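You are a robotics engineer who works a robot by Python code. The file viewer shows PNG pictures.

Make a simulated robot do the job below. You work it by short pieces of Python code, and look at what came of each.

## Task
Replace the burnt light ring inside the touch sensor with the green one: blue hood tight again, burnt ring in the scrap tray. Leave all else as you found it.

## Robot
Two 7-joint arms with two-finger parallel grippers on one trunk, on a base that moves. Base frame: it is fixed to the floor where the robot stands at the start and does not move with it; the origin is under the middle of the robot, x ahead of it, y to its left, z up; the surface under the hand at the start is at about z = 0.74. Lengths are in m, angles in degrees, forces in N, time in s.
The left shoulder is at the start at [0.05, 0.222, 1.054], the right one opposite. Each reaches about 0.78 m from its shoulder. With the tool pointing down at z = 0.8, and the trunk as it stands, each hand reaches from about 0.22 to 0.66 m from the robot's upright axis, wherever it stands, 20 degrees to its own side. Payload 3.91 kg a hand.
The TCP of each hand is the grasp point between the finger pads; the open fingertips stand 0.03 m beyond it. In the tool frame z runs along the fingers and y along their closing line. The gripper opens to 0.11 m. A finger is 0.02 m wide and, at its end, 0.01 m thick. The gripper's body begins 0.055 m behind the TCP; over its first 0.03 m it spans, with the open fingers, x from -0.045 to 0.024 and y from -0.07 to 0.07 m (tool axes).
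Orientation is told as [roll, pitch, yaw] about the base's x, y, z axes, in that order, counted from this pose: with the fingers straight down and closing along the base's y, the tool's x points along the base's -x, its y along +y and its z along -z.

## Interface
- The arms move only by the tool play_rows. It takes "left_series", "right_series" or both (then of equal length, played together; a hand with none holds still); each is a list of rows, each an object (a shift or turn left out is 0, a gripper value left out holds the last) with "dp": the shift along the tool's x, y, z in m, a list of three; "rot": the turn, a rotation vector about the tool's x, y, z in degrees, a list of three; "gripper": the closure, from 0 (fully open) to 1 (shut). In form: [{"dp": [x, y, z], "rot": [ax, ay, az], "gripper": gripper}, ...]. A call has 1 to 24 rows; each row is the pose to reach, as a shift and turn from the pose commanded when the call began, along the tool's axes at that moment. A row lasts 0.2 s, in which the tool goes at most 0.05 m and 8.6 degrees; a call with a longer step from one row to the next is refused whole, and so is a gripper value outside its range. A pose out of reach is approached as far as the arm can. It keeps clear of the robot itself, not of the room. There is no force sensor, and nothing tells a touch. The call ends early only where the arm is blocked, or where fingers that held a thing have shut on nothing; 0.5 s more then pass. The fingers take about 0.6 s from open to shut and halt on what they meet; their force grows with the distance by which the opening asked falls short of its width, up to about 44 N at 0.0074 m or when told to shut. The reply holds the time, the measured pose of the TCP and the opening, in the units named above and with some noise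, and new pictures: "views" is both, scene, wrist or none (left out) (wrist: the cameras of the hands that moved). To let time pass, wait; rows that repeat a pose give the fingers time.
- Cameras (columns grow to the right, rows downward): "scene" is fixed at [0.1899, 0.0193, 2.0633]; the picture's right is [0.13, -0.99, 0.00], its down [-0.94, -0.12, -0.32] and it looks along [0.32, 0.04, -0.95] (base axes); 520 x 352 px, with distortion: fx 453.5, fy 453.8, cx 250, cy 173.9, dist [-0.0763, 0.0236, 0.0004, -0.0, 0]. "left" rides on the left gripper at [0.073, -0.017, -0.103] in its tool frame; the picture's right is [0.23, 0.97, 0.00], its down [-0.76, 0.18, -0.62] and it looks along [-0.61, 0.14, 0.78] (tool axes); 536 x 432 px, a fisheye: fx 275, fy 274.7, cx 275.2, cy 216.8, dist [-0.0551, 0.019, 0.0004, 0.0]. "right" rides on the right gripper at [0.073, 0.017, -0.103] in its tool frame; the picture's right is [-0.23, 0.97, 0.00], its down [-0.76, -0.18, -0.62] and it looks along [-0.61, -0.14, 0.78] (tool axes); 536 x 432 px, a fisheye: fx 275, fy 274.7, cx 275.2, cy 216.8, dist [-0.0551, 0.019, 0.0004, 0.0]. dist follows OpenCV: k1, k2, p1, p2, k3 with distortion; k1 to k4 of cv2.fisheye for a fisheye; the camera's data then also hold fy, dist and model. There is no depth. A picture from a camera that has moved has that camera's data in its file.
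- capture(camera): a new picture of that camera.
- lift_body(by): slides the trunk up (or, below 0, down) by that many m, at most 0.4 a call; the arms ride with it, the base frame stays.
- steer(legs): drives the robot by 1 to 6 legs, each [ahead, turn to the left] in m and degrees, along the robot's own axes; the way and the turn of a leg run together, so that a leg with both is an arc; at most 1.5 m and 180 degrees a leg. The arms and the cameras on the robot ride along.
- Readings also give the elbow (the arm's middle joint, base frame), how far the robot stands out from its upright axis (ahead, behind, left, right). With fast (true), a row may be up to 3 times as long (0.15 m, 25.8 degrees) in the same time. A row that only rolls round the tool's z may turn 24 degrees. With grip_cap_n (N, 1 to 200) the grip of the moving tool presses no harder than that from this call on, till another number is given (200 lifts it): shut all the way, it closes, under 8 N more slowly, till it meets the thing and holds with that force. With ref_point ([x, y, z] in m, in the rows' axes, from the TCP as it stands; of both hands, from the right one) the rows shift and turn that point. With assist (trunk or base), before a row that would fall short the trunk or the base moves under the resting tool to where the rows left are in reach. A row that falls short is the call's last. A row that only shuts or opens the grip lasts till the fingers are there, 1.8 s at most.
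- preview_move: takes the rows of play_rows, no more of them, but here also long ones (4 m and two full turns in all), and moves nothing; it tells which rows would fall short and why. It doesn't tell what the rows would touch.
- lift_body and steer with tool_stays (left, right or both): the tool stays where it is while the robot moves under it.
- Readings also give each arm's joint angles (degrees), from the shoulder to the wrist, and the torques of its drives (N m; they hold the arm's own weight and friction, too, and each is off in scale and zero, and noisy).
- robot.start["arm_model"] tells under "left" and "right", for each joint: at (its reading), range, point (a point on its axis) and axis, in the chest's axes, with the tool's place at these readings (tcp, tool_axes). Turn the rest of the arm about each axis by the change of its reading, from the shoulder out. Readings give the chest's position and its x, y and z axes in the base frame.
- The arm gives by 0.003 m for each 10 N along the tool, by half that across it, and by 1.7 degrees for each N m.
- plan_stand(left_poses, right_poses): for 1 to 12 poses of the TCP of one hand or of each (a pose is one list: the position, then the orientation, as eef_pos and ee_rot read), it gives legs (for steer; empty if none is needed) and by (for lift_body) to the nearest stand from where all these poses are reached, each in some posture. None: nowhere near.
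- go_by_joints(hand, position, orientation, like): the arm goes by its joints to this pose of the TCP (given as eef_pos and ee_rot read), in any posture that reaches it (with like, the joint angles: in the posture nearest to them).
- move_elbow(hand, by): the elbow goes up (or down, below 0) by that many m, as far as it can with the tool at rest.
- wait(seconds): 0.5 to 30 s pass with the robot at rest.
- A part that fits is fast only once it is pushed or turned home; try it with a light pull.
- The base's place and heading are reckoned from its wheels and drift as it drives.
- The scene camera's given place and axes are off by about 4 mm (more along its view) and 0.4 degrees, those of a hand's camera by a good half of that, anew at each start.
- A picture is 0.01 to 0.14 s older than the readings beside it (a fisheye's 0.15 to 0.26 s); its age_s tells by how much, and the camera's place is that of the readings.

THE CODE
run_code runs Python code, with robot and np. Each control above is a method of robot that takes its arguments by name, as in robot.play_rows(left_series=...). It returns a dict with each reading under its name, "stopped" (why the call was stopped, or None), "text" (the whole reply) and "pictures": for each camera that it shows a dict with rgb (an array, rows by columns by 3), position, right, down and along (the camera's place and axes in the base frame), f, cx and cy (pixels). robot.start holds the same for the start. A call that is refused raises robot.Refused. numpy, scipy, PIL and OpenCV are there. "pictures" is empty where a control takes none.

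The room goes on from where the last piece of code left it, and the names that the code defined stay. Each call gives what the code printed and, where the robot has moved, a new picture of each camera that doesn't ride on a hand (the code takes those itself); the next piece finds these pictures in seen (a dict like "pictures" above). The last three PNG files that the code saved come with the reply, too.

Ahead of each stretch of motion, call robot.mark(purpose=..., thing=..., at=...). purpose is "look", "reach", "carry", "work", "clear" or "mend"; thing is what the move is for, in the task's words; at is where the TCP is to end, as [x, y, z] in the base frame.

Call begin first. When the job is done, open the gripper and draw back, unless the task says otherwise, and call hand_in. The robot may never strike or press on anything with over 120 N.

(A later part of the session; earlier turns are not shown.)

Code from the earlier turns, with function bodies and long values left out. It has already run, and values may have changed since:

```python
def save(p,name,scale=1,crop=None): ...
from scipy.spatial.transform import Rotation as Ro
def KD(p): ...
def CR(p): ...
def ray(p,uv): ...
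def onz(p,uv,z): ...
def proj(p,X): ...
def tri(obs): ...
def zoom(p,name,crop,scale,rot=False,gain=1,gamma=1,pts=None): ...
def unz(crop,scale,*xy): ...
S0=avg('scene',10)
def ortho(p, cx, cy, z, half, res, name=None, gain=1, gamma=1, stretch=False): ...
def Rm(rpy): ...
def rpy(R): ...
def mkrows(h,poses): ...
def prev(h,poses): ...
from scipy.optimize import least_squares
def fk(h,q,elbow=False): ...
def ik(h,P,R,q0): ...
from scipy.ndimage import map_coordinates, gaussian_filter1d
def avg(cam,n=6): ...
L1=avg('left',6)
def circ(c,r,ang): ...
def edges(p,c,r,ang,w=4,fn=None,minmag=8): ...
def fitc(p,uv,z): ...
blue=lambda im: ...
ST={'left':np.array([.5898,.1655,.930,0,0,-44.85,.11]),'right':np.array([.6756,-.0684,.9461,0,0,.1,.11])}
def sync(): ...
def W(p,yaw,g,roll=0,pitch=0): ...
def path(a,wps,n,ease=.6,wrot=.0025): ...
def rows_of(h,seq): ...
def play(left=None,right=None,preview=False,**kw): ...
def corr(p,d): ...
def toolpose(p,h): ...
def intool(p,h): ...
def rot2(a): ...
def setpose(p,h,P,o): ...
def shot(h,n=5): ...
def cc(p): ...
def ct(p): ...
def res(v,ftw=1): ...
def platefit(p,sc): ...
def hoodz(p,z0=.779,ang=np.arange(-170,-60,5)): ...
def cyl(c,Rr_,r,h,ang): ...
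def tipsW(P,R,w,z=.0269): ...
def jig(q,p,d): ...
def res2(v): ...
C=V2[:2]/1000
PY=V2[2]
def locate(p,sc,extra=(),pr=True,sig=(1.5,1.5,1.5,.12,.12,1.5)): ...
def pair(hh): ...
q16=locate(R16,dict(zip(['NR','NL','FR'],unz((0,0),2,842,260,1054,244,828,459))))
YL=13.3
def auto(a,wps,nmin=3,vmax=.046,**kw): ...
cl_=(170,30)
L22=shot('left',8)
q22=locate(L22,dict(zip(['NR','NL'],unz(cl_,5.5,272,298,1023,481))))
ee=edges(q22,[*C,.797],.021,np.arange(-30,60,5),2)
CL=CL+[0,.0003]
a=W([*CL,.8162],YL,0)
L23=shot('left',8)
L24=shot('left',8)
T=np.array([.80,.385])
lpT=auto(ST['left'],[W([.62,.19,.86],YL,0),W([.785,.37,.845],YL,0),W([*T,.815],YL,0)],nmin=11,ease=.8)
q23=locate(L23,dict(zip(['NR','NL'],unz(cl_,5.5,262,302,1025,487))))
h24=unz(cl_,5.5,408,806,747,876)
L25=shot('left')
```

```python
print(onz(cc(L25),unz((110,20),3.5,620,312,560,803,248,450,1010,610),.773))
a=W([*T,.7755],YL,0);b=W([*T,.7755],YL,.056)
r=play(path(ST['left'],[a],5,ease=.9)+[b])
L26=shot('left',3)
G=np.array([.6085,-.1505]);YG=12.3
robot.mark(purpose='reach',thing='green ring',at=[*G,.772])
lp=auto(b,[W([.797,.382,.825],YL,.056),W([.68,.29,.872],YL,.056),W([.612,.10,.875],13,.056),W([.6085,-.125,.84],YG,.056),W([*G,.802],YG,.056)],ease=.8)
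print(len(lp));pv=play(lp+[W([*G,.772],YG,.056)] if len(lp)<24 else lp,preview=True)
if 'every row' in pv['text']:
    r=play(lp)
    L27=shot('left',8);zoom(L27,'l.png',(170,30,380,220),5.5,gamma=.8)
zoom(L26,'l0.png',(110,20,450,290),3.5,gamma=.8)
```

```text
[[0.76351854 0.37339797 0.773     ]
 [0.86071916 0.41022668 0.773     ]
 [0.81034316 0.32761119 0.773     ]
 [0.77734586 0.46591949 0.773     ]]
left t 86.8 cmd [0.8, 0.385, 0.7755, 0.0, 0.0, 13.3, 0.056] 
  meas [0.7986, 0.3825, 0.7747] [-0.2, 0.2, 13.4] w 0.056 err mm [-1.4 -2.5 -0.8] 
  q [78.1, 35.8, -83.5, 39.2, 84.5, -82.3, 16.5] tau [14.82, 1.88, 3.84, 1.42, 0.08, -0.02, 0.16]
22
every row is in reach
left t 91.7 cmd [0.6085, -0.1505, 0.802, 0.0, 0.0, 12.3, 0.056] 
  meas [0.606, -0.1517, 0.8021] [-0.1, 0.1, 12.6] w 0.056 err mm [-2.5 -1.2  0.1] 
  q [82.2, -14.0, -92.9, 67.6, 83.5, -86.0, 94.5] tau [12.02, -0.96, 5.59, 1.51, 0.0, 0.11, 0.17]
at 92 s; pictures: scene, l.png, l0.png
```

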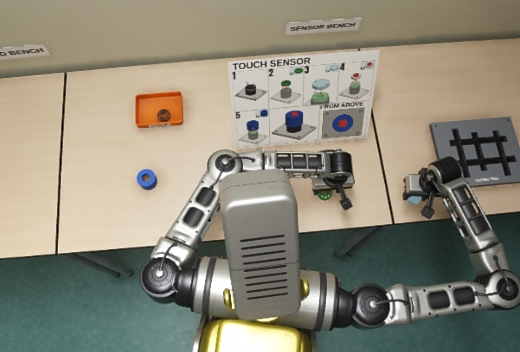

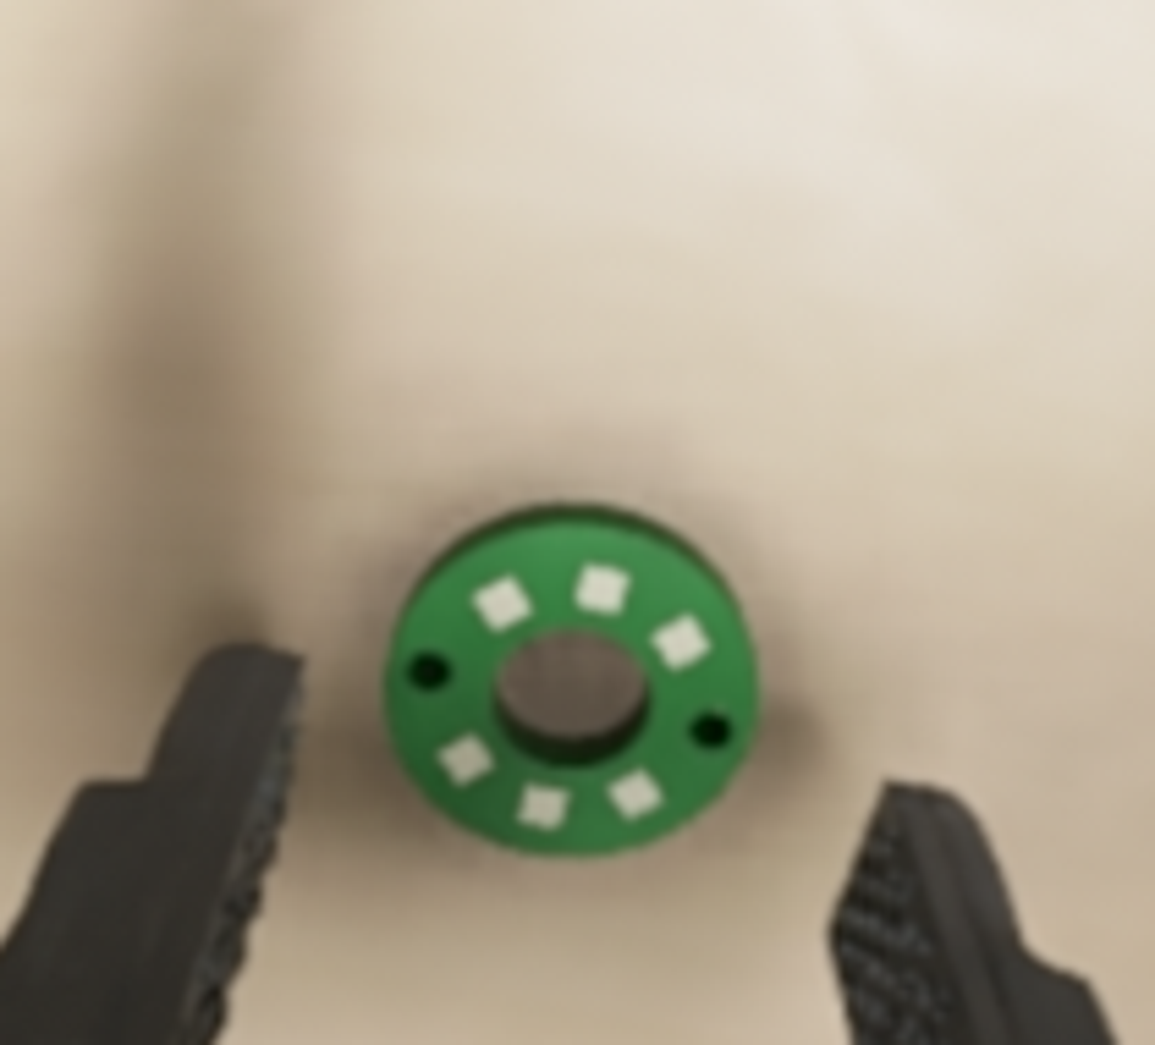

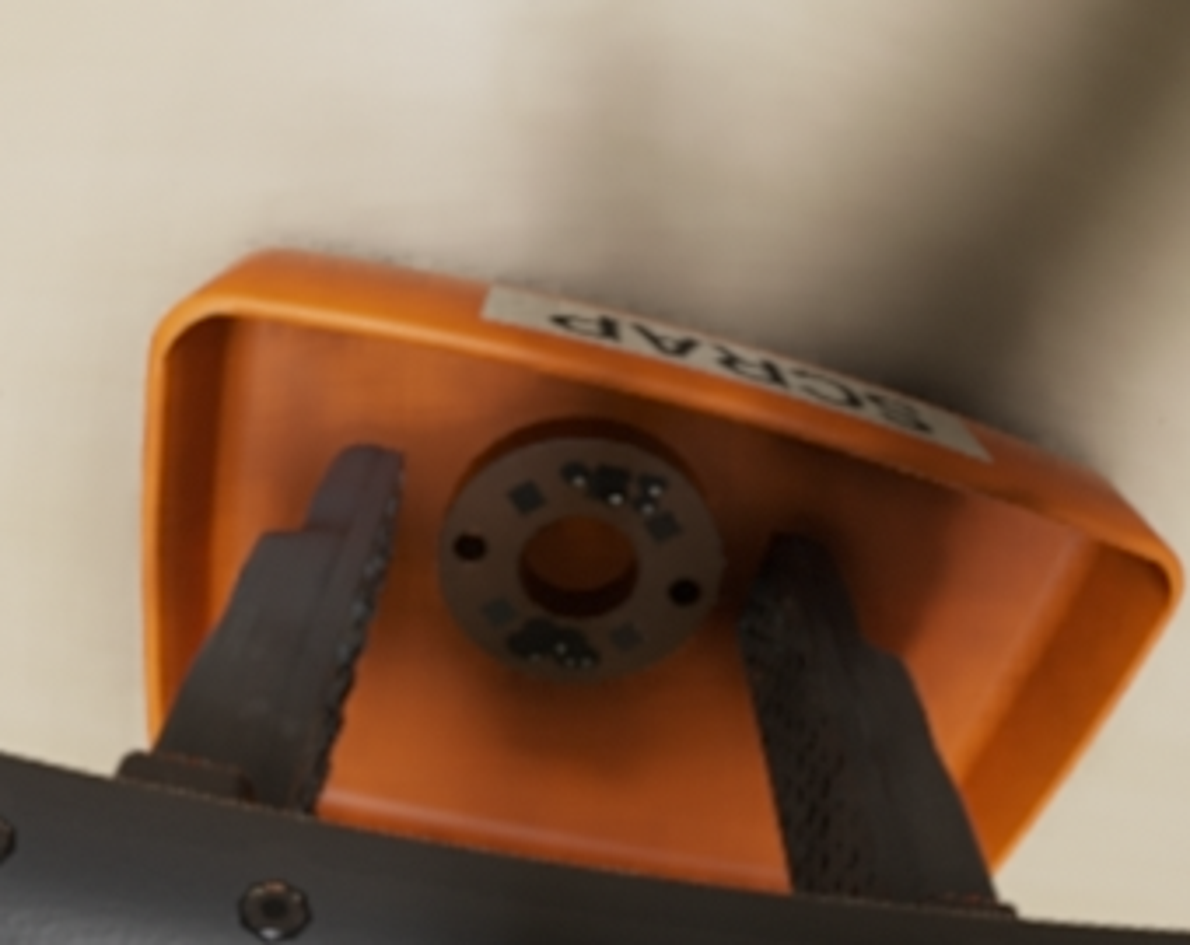

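```python
def blob(p,uv,rad=5,chn=1,dark=True):
    img=np.asarray(p['rgb'],float)[...,chn];uv=np.array(uv,float)
    for _ in range(4):
        g=np.arange(-rad-1.5,rad+1.51,.25);X,Y=np.meshgrid(g,g);Rr_=np.hypot(X,Y)
        v=map_coordinates(img,[Y+uv[1],X+uv[0]],order=1);v=-v if dark else v
        bg=np.median(v[(Rr_>rad)&(Rr_<rad+1.5)]);pk=v[Rr_<rad].max()
        w=np.clip((v-(bg+.35*(pk-bg)))/(.3*(pk-bg)),0,1)*(Rr_<rad+.5)
        uv=uv+np.array([(w*X).sum(),(w*Y).sum()])/w.sum()
    return uv
h27=np.array([blob(L27,u,4.7) for u in unz(cl_,5.5,428,671,710,731)]);print(h27,unz(cl_,5.5,428,671,710,731))
hh=onz(cc(L27),h27,.7518);pair(hh)
h24=np.array([blob(L24,u,5.3,0) for u in unz(cl_,5.5,408,806,747,876)]);print(h24,unz(cl_,5.5,408,806,747,876));pair(onz(q23,h24,.797))
d=hh.mean(0)[:2]-L27['tp'][:2];print(d)
G=G+d;YG=12.3
r=play(path(ST['left'],[W([*G,.785],YG,.054),W([*G,.7718],YG,.052)],6,ease=.8))
L28=shot('left',8);zoom(L28,'l.png',(170,30,380,220),5.5,gamma=.8)
```

```text
[[247.54843331 151.74469116]
 [298.83340212 162.46349152]] [[247.40909091 151.59090909]
 [298.68181818 162.5       ]]
centre [ 606.88 -152.47  751.8 ] gap 32.5 yaw 12.33
[[243.21439004 176.26342512]
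 [305.57271694 189.16026976]] [[243.77272727 176.13636364]
 [305.40909091 188.86363636]]
centre [594.7 162.4 797. ] gap 33.28 yaw 13.17
[ 0.00087947 -0.00077376]
left t 93.1 cmd [0.6094, -0.1513, 0.7718, 0.0, 0.0, 12.3, 0.052] 
  meas [0.6094, -0.1531, 0.7738] [-0.3, 0.0, 12.1] w 0.0527 err mm [ 0.  -1.8  2. ] 
  q [79.0, -14.7, -94.9, 65.0, 81.3, -83.5, 92.6] tau [12.13, -1.78, 5.39, 1.32, 0.03, 0.02, 0.11]
at 93 s; pictures: scene, l.png
```

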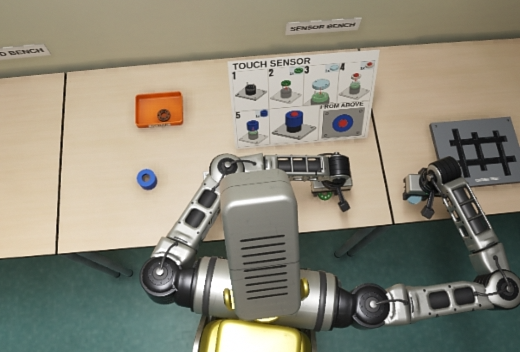

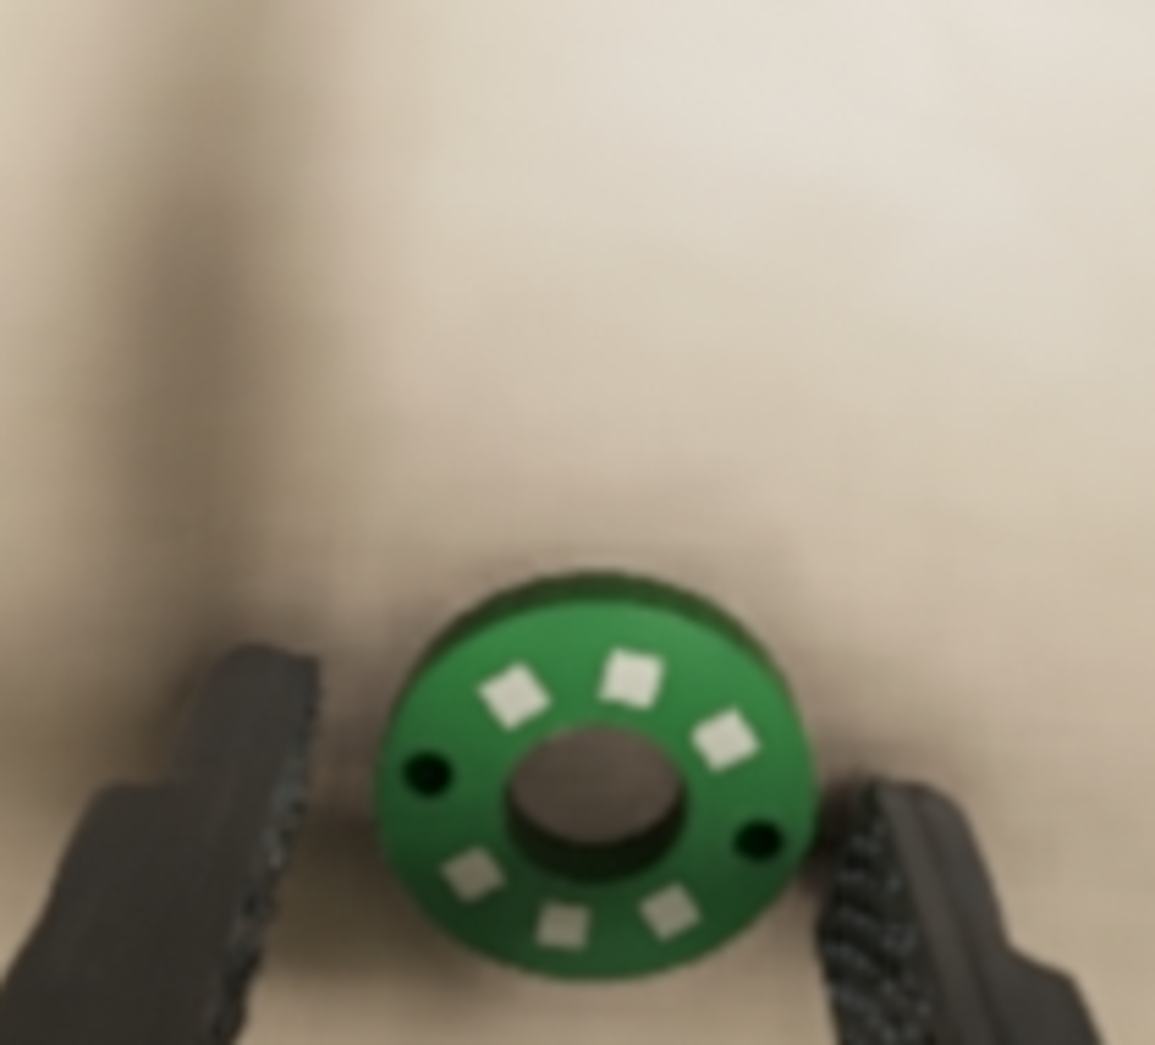

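```python
def ringfit(p,holes,leds,zt=None,pr=True,tilt=False):
    q=ct(p);hs=np.array([blob(p,u,5.2) for u in holes]);ls=np.array([blob(p,u,7.,0,False) for u in leds])
    ang=np.radians([-45,0,45,-135,180,135])
    def f(v):
        R=Ro.from_rotvec([v[5],v[6],0],degrees=True).as_matrix()@Ro.from_rotvec([0,0,v[3]],degrees=True).as_matrix();c=v[:3]/1000
        H_=c+np.array([[0,-.0165,0],[0,.0165,0]])@R.T;L_=c+np.c_[v[4]*np.cos(ang),v[4]*np.sin(ang),np.full(6,-v[7])]/1000@R.T
        return np.r_[(proj(q,H_)-hs).ravel()/.12,(proj(q,L_)-ls).ravel()/.12,v[5:7]/(5 if tilt else .3),v[7]/.5,0 if zt is None else (v[4]-zt)/.02]
    s=least_squares(f,[0,0,20,0,14,0,0,0]);
    if pr:print('ring in tool x,y,z,rot,ledR,tx,ty,ledH',s.x.round(2),'rms px',(np.std(s.fun[:16])*.12).round(2))
    return s.x,hs
ringfit(L27,unz(cl_,5.5,428,671,710,731),unz(cl_,5.5,502,604,602,589,681,642,466,759,543,806,635,794))
v28,_=ringfit(L28,unz(cl_,5.5,428,775,758,841),unz(cl_,5.5,514,696,632,678,725,739,472,874,563,927,670,912))
print('burnt in tool',(q23['tR'].T@(np.r_[.5946,.1624,.797]-q23['tp']))*1000)
```

```text
ring in tool x,y,z,rot,ledR,tx,ty,ledH [-1.89 -0.63 52.62  0.39 14.36 -0.01 -0.02  0.07] rms px 0.03
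ring in tool x,y,z,rot,ledR,tx,ty,ledH [ 1.19  1.2  23.62  0.05 14.27 -0.12 -0.13 -0.13] rms px 0.06
burnt in tool [ 0.04267894 -0.13434334 18.86111442]
at 93 s; pictures: none, as the robot has not moved
```

```python
G=G+[-.0015,.0009]
r=play([W([*G,.770],YG,.05),W([*G,.7691],YG,.047),W([*G,.7691],YG,0)])
L29=shot('left',8);zoom(L29,'l.png',(170,30,380,220),5.5,gamma=.8)
```

```text
left t 94.1 cmd [0.6079, -0.1504, 0.7691, 0.0, 0.0, 12.3, 0.0] 
  meas [0.6068, -0.1505, 0.7699] [-0.2, 0.1, 12.4] w 0.0419 err mm [-1.1 -0.1  0.8] 
  q [78.6, -14.5, -95.2, 65.6, 80.9, -83.3, 93.3] tau [12.44, -1.56, 5.64, 1.6, 0.09, 0.11, 0.13]
at 94 s; pictures: scene, l.png
```

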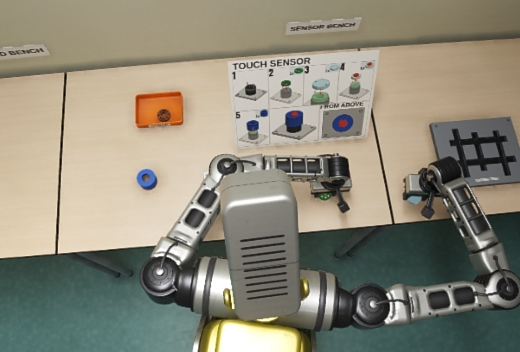

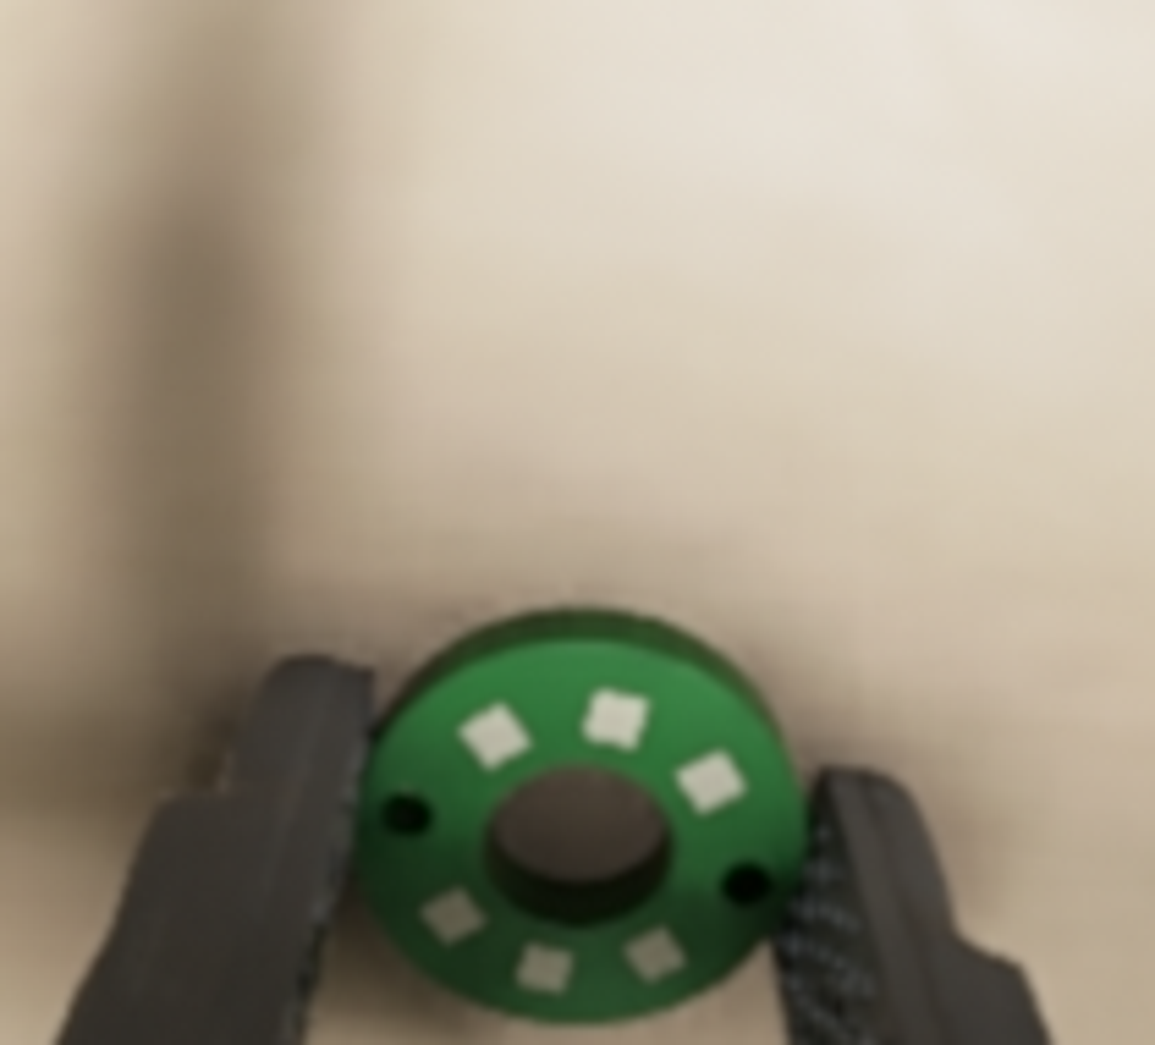

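```python
v29,h29=ringfit(L29,unz(cl_,5.5,405,815,746,884),unz(cl_,5.5,494,737,616,718,711,781,452,916,545,969,654,954))
def zonline(q,uv,xy):
    zs=np.arange(.78,.84,.0001);e=np.linalg.norm(proj(q,np.c_[np.tile(xy,(len(zs),1)),zs])-uv,axis=1);return zs[e.argmin()],e.min()
print('pin top',zonline(q16,unz((485,220),20,485,490),C+rot2(PY)@[0,-.0165]))
CLg=CL+[-.0007,-.0001]
robot.mark(purpose='carry',thing='green ring',at=[*C,.816])
lp=auto(ST['left'],[W([.6075,-.148,.80],YG,0),W([.602,-.04,.862],12.7,0),W([.596,.145,.872],YL,0),W([*CLg,.86],YL,0)],nmin=14,ease=.8)
lp+=path(lp[-1],[W([*CLg,.8445],YL,0)],3,ease=.5)
rp=[ST['right']]*6+path(ST['right'],[W([.565,-.07,.89],12.8,0)],len(lp)-6,ease=.9)
r=play(lp,rp)
L30=shot('left',8);R30=shot('right',6)
zoom(L30,'l.png',(170,30,380,220),5.5,gamma=.7);zoom(R30,'r.png',(425,108,536,225),9,gamma=.7)
```

```text
ring in tool x,y,z,rot,ledR,tx,ty,ledH [ 0.53 -0.33 16.    0.35 14.03 -0.31 -0.24 -0.5 ] rms px 0.12
pin top (np.float64(0.8105999999999967), np.float64(0.37521424146485327))
left t 98.0 cmd [0.5952, 0.1633, 0.8445, 0.0, 0.0, 13.3, 0.0] 
  meas [0.5938, 0.1626, 0.8438] [0.0, 0.2, 13.3] w 0.0419 err mm [-1.4 -0.7 -0.7] 
  q [84.5, 47.4, -87.8, 118.2, 85.9, -90.2, 83.9] tau [11.2, 0.89, 6.18, 1.23, 0.11, -0.02, 0.14]
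right t 98.0 cmd [0.565, -0.07, 0.89, 0.0, 0.0, 12.8, 0.0] 
  meas [0.5657, -0.0678, 0.8905] [0.1, 0.1, 12.8] w 0.0417 err mm [0.7 2.2 0.5] 
  q [90.9, 30.2, -85.6, 117.5, -87.0, 93.8, -105.1] tau [8.63, 0.44, 5.33, -0.93, 0.04, 0.01, 0.02]
at 98 s; pictures: scene, l.png, r.png
```

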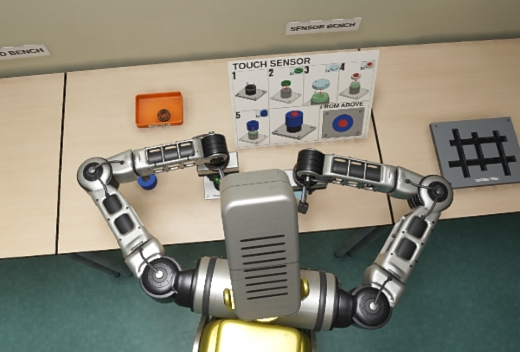

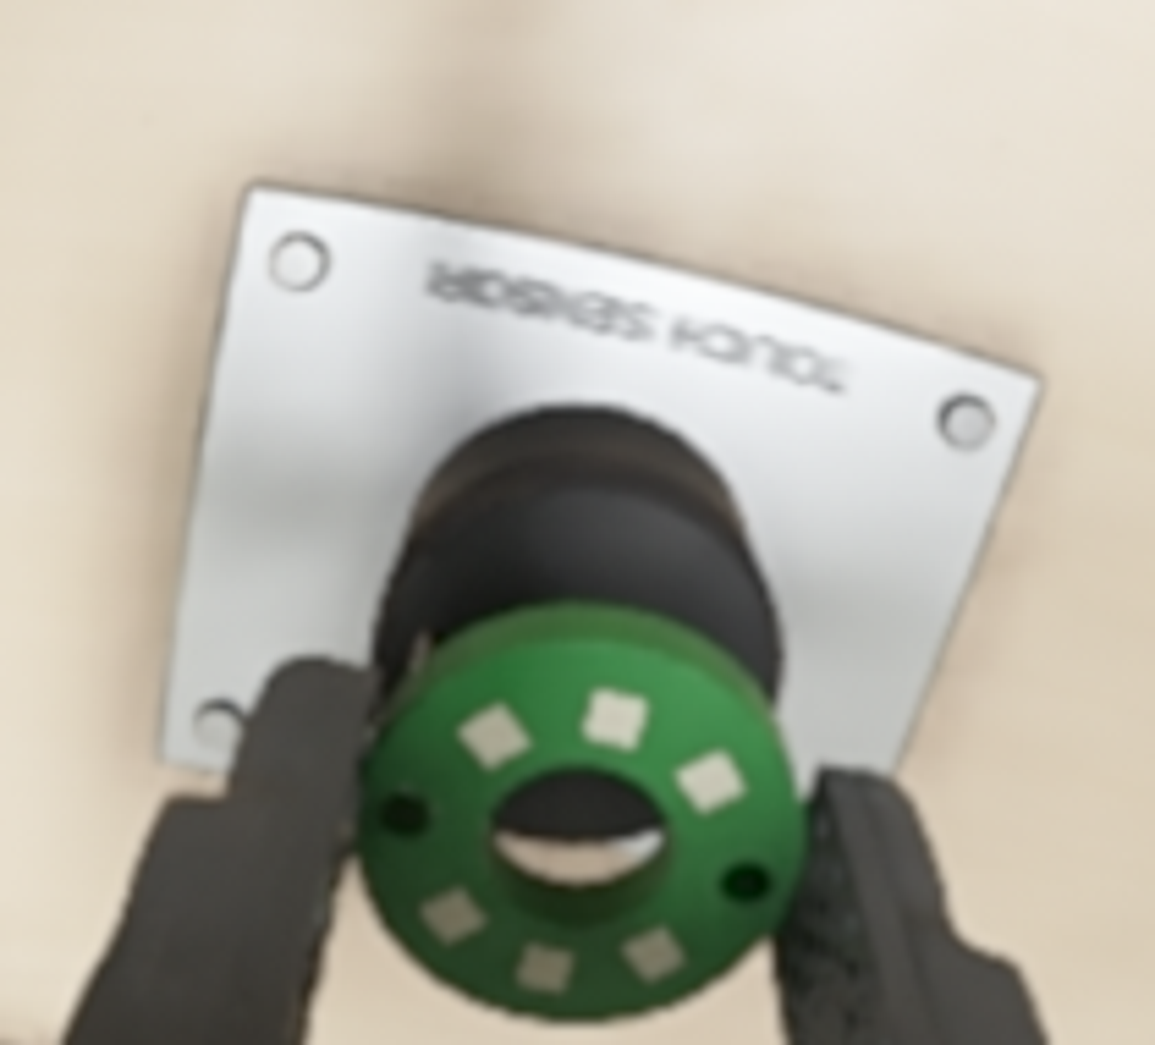

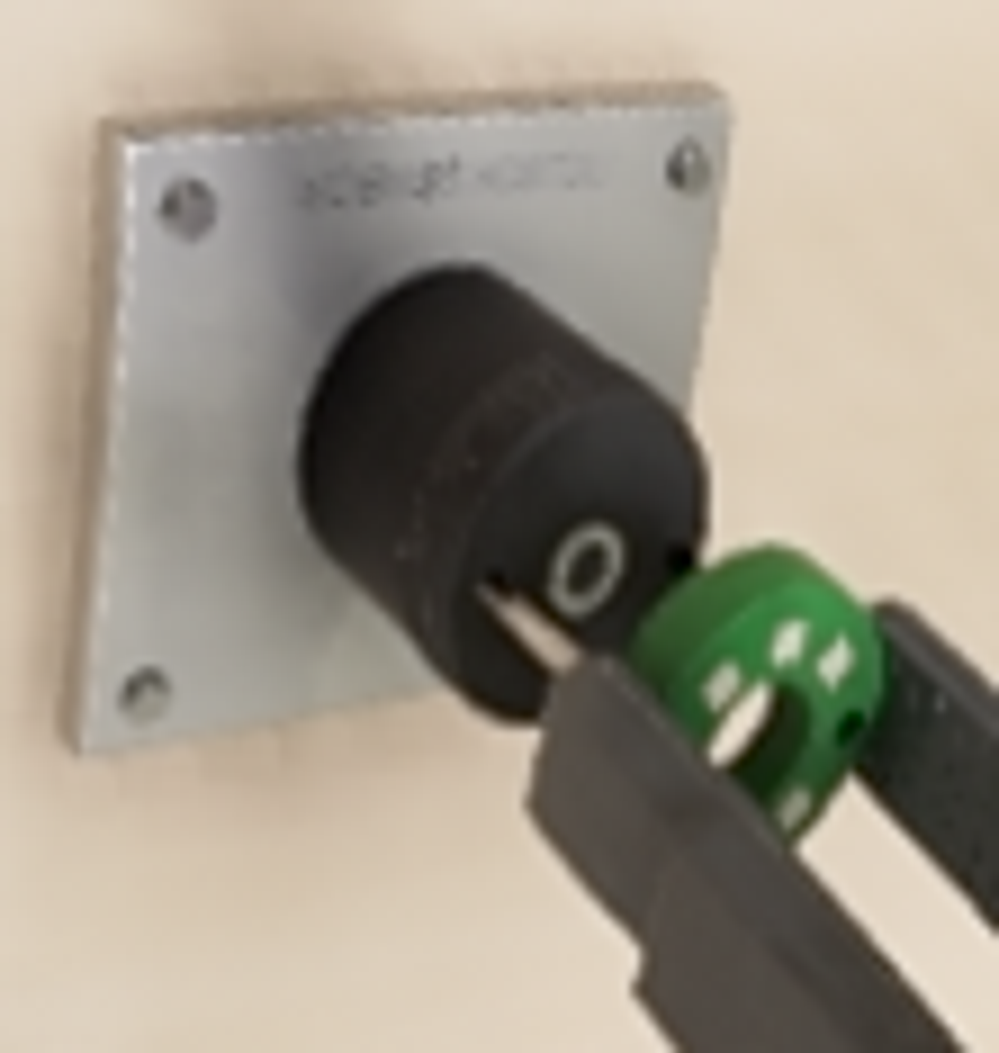

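```python
q30=locate(L30,dict(zip(['NR','NL','FR'],unz(cl_,5.5,299,261,965,421,219,723))))
qr30=locate(R30,dict(zip(['NR','NL','FR'],unz((425,108),9,188,209,688,167,146,691))))
leds=unz(cl_,5.5,493,737,616,718,711,781,452,916,545,969,653,954)
for zt in(14.15,14.3):
    v30,h30=ringfit(L30,unz(cl_,5.5,404,815,746,884),leds,zt=zt)
    print((q30['tp']+q30['tR']@v30[:3]/1000)*1000,rpy(q30['tR'])[2]-v30[3])
ls=np.array([blob(L30,u,7.,0,False) for u in leds])
for i,u in zip([0,1,2,5],unz((425,108),9,718,682,789,643,836,662,794,808)):
    X,e=tri([(q30,ls[i]),(qr30,u)]);print((X*1000).round(1),e)
for z in(.825,.826,.827):
    a=onz(q30,ls,z);print(z,(a.mean(0)*1000).round(2),np.linalg.norm(a-a.mean(0),axis=1).mean()*1000);pair(onz(q30,h30,z))
print(C)
```

```text
true [594.84 163.28 843.54] [ 0.02  0.21 13.84] res px [-0.11 -0.01  0.01  0.08  0.1  -0.06]
true [566.33 -70.11 891.6 ] [ 0.07  0.05 12.71] res px [-0.03 -0.13  0.   -0.06 -0.01  0.22]
ring in tool x,y,z,rot,ledR,tx,ty,ledH [ 0.42 -0.42 16.62  0.27 14.12  0.17  0.28 -0.03] rms px 0.16
[594.4764317  162.7661989  826.91602795] 13.573206589850807
ring in tool x,y,z,rot,ledR,tx,ty,ledH [ 0.04 -0.34 17.23  0.23 14.25  0.12  0.5  -0.06] rms px 0.22
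[594.82504441 162.94097383 826.30868096] 13.608916619635783
[588.2 151.1 825.1] [array([-0.1,  0.3]), array([ 0. , -0.2])]
[581.5 159.7 826.4] [array([-0.4,  0.7]), array([ 0.1, -0.4])]
[583.  170.2 826.6] [array([-0.3,  0.6]), array([ 0. , -0.3])]
[602.6 175.  826.3] [array([-0.4,  0.8]), array([ 0. , -0.4])]
0.825 [595.48 163.33 825.  ] 14.23800785275569
centre [595.57 163.15 825.  ] gap 33.76 yaw 13.71
0.826 [594.94 163.05 826.  ] 14.120509655836932
centre [595.02 162.88 826.  ] gap 33.48 yaw 13.71
0.827 [594.39 162.77 827.  ] 14.003011458918149
centre [594.47 162.6  827.  ] gap 33.2 yaw 13.71
[0.59480568 0.16273682]
at 98 s; pictures: none, as the robot has not moved
```

```python
CLg=CLg+[-.0001,-.0004];YLg=YL-.5
r=play(path(ST['left'],[W([*CLg,.841],YLg,0),W([*CLg,.833],YLg,0)],6,ease=.5,wrot=.001))
L31=shot('left',6);R31=shot('right',4)
ls31=np.array([blob(L31,u,7.,0,False) for u in leds]);print((ls31-ls).round(2))
zoom(L31,'l.png',(170,30,380,220),5.5,gamma=.7);zoom(R31,'r.png',(425,108,536,225),9,gamma=.7)
```

```text
left t 99.7 cmd [0.5951, 0.1629, 0.833, 0.0, 0.0, 12.8, 0.0] 
  meas [0.5935, 0.1621, 0.8326] [0.0, 0.0, 12.9] w 0.0419 err mm [-1.6 -0.8 -0.4] 
  q [83.2, 47.3, -88.6, 118.1, 84.3, -89.1, 83.6] tau [10.48, 0.64, 5.96, 0.91, 0.1, 0.11, 0.06]
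[[-0.    0.01]
 [ 0.    0.  ]
 [-0.02  0.03]
 [-0.01 -0.01]
 [-0.01  0.01]
 [ 0.04 -0.  ]]
at 100 s; pictures: scene, l.png, r.png
```

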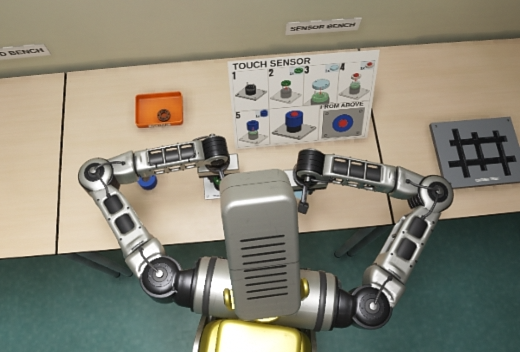

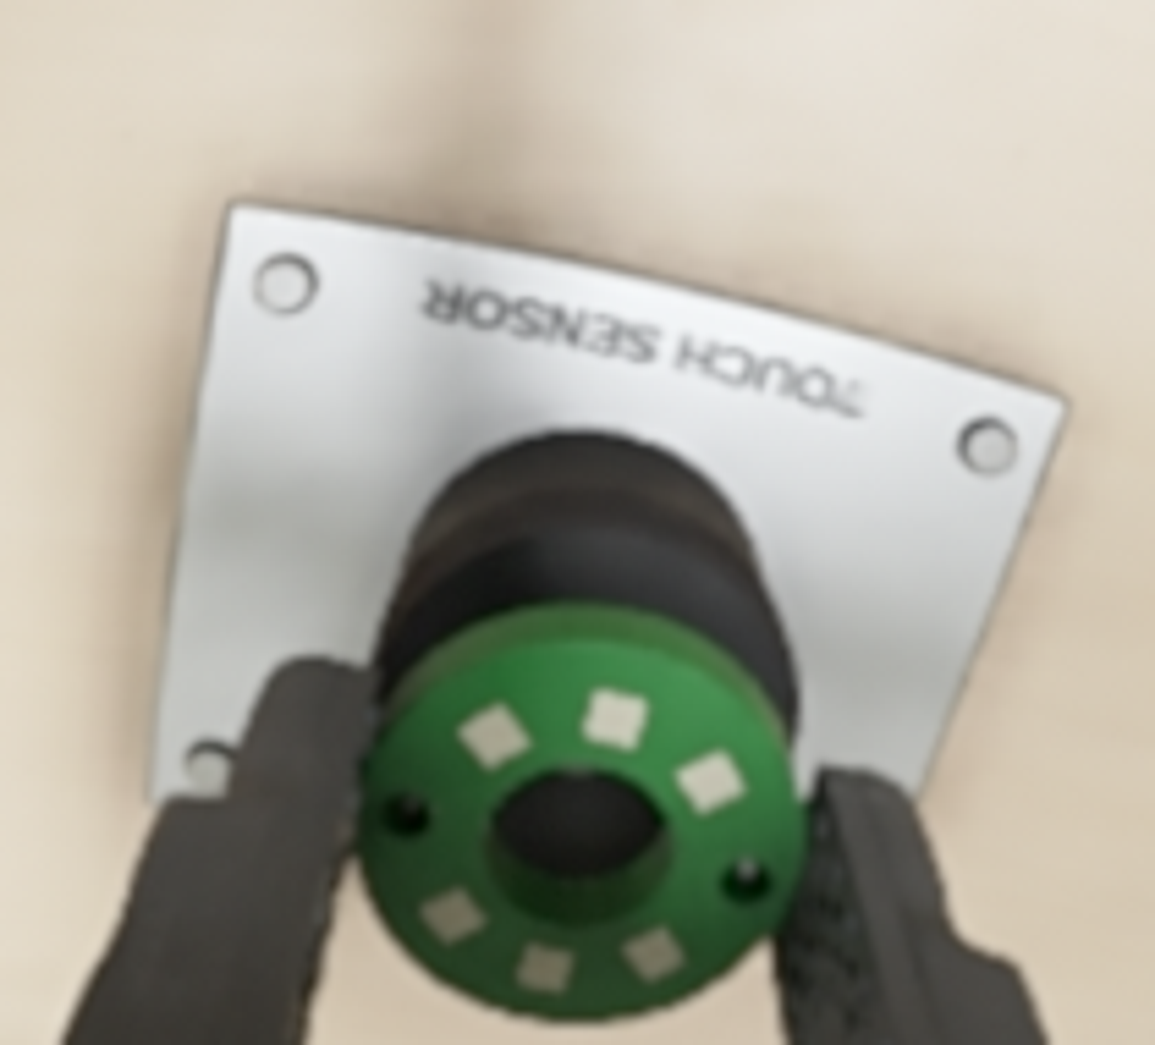

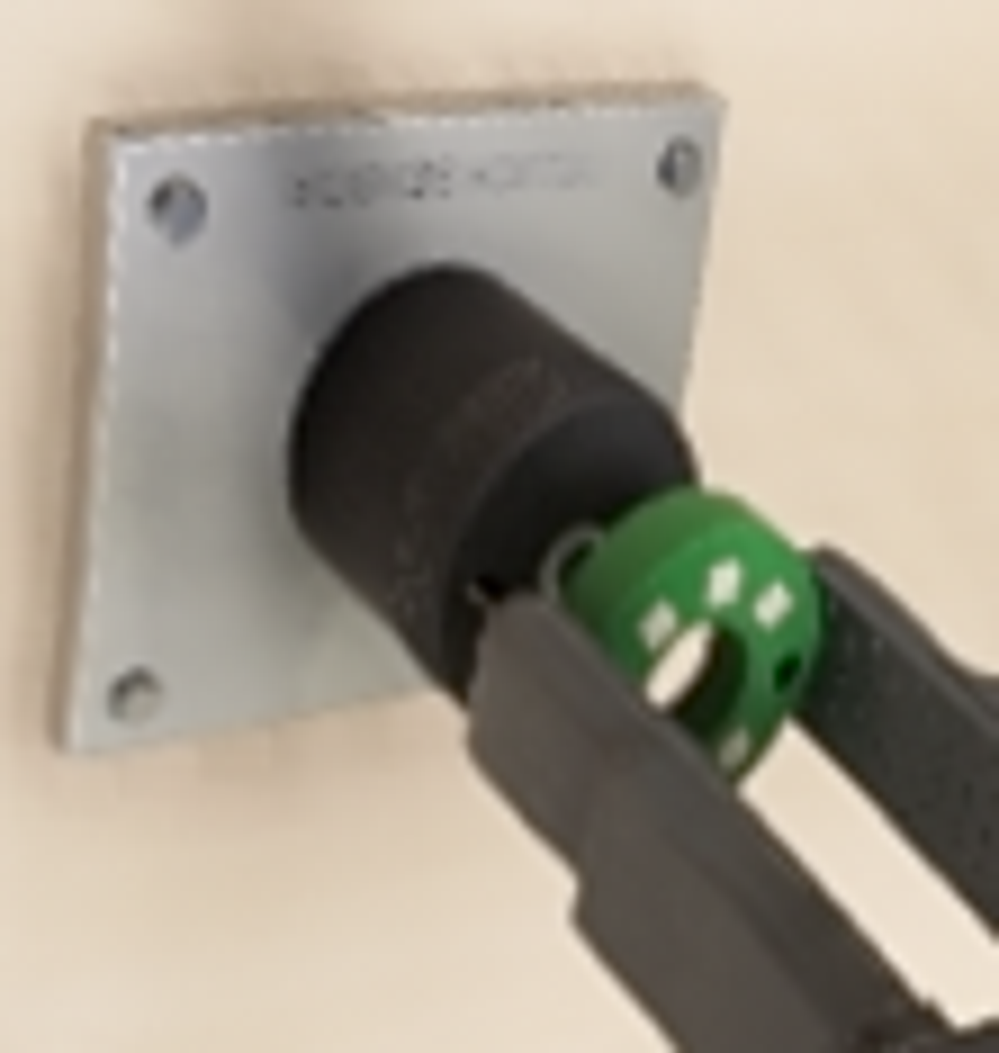

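```python
q31=locate(L31,dict(zip(['NR','NL'],unz(cl_,5.5,286,284,987,445))))
CLg=CLg+[.0004,0]
r=play(path(ST['left'],[W([*CLg,.8143],YLg,0)],7,ease=.6))
L32=shot('left',6);R32=shot('right',4)
ls32=np.array([blob(L32,u,7.,0,False) for u in leds]);print((ls32-ls).round(2))
zoom(L32,'l.png',(170,30,380,220),5.5,gamma=.7);zoom(R32,'r.png',(425,108,536,225),9,gamma=.7)
```

```text
true [594.04 162.18 833.26] [ 0.   -0.   13.14] res px [-0.01  0.    0.01  0.01]
left t 101.4 cmd [0.5955, 0.1629, 0.8143, 0.0, 0.0, 12.8, 0.0] 
  meas [0.5944, 0.1617, 0.8141] [0.2, 0.0, 12.9] w 0.0419 err mm [-1.1 -1.2 -0.2] 
  q [81.3, 47.0, -89.7, 117.5, 81.9, -87.6, 83.5] tau [9.88, 0.01, 6.07, 1.36, 0.13, 0.82, 0.04]
[[ 0.1  -0.03]
 [ 0.02  0.02]
 [-0.04  0.03]
 [-0.09 -0.07]
 [-0.03  0.03]
 [ 0.05 -0.05]]
at 101 s; pictures: scene, l.png, r.png
```

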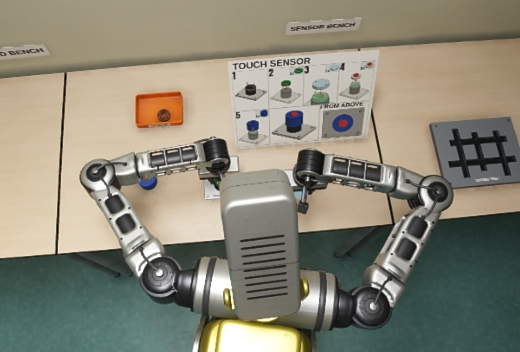

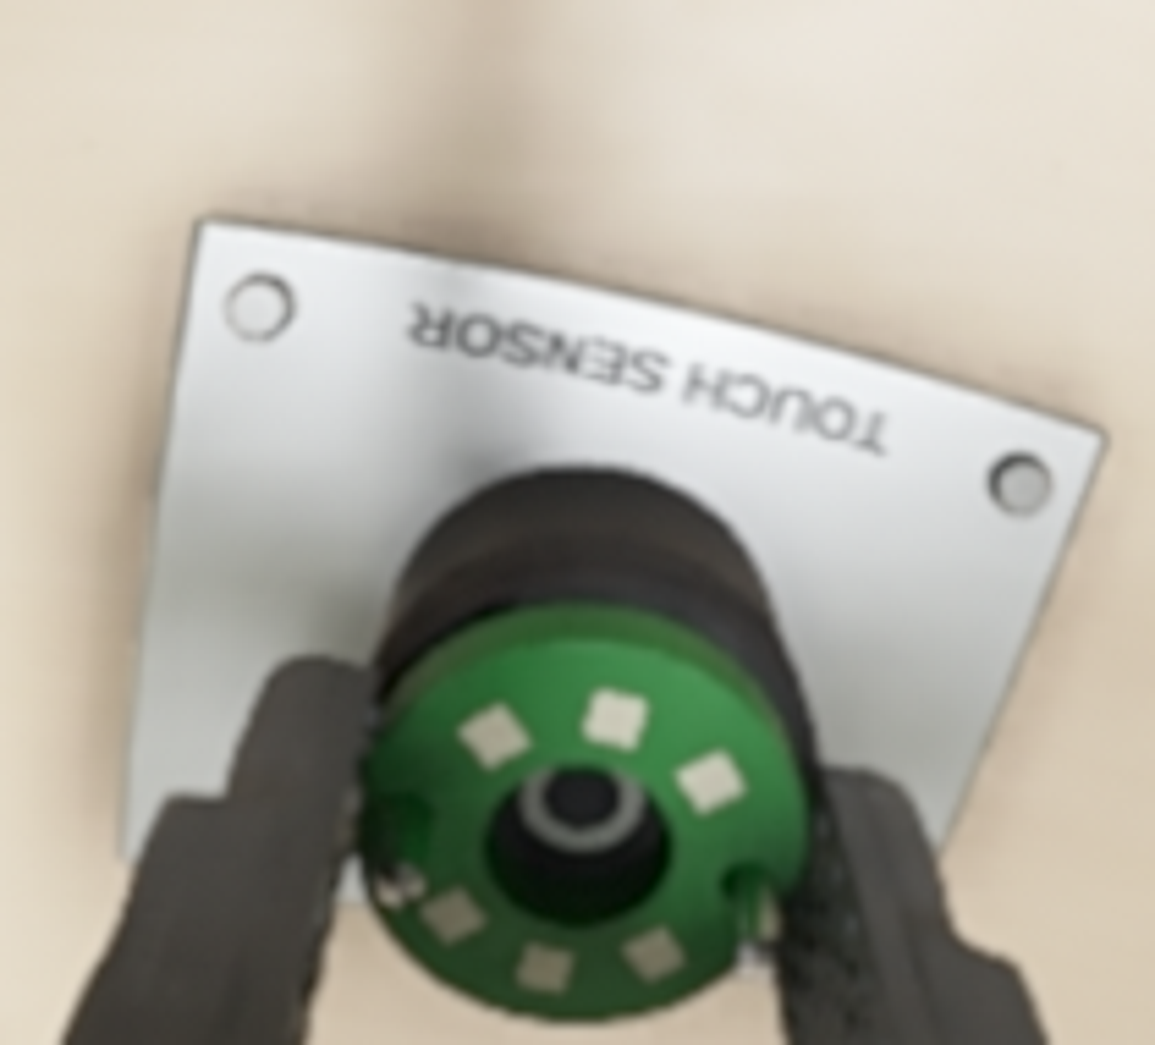

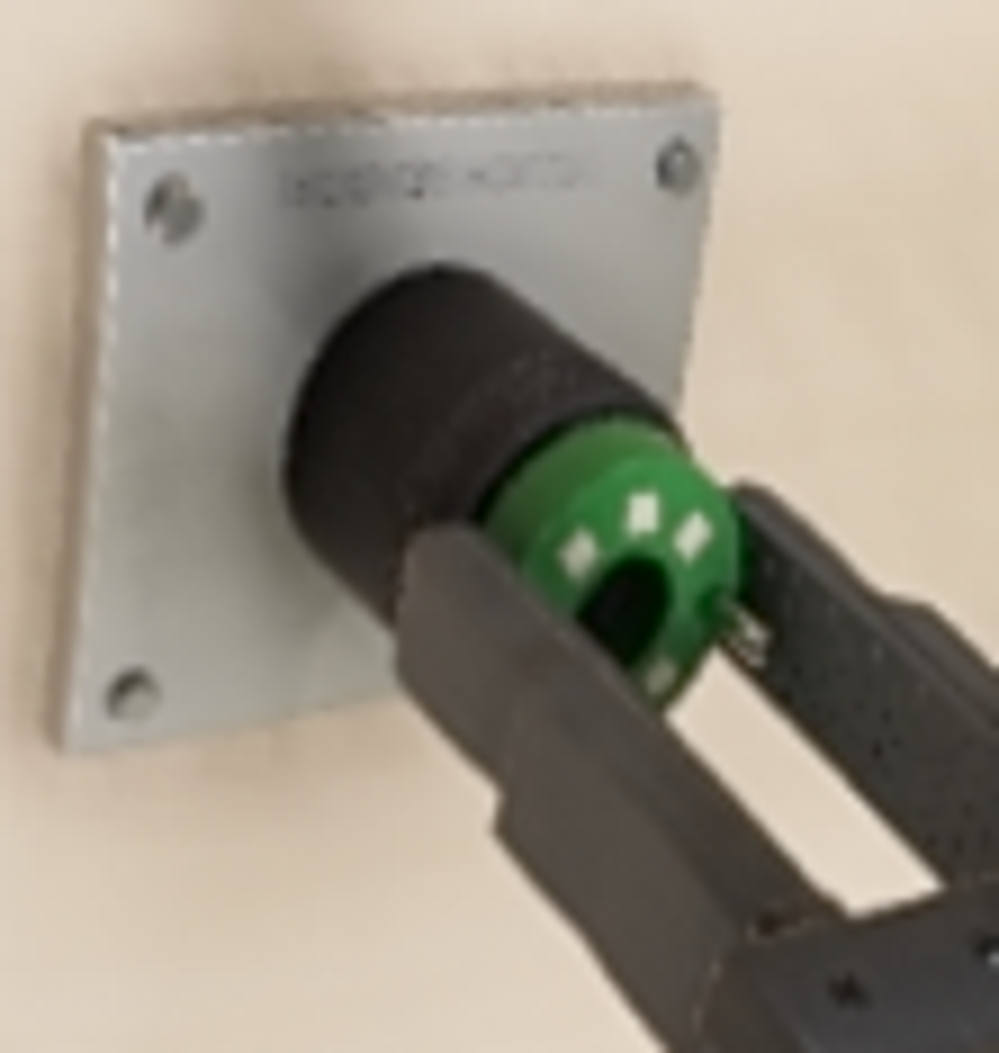

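```python
robot.mark(purpose='clear',thing='green ring',at=[.572,.385,.89])
r=play([W([*CLg,.8153],YLg,.056),W([*CLg,.8162],YLg,.056)])
L33=shot('left',8);R33=shot('right',6)
ls33=np.array([blob(L33,u,7.,0,False) for u in leds]);print((ls33-ls).round(2))
zoom(L33,'l.png',(170,30,380,220),5.5,gamma=.7);zoom(R33,'r.png',(425,108,536,225),9,gamma=.7)
```

```text
left t 102.2 cmd [0.5955, 0.1629, 0.8162, 0.0, 0.0, 12.8, 0.056] 
  meas [0.5944, 0.162, 0.8161] [-0.4, 0.1, 12.9] w 0.0561 err mm [-1.1 -0.9 -0.1] 
  q [81.2, 47.3, -89.4, 117.7, 82.1, -87.2, 83.3] tau [11.16, 0.16, 6.12, 1.42, 0.1, -0.08, 0.17]
[[ 1.09 -0.01]
 [ 0.91 -0.02]
 [ 0.83  0.03]
 [-7.37 -2.17]
 [ 0.88 -0.06]
 [ 0.83 -0.05]]
at 102 s; pictures: scene, l.png, r.png
```

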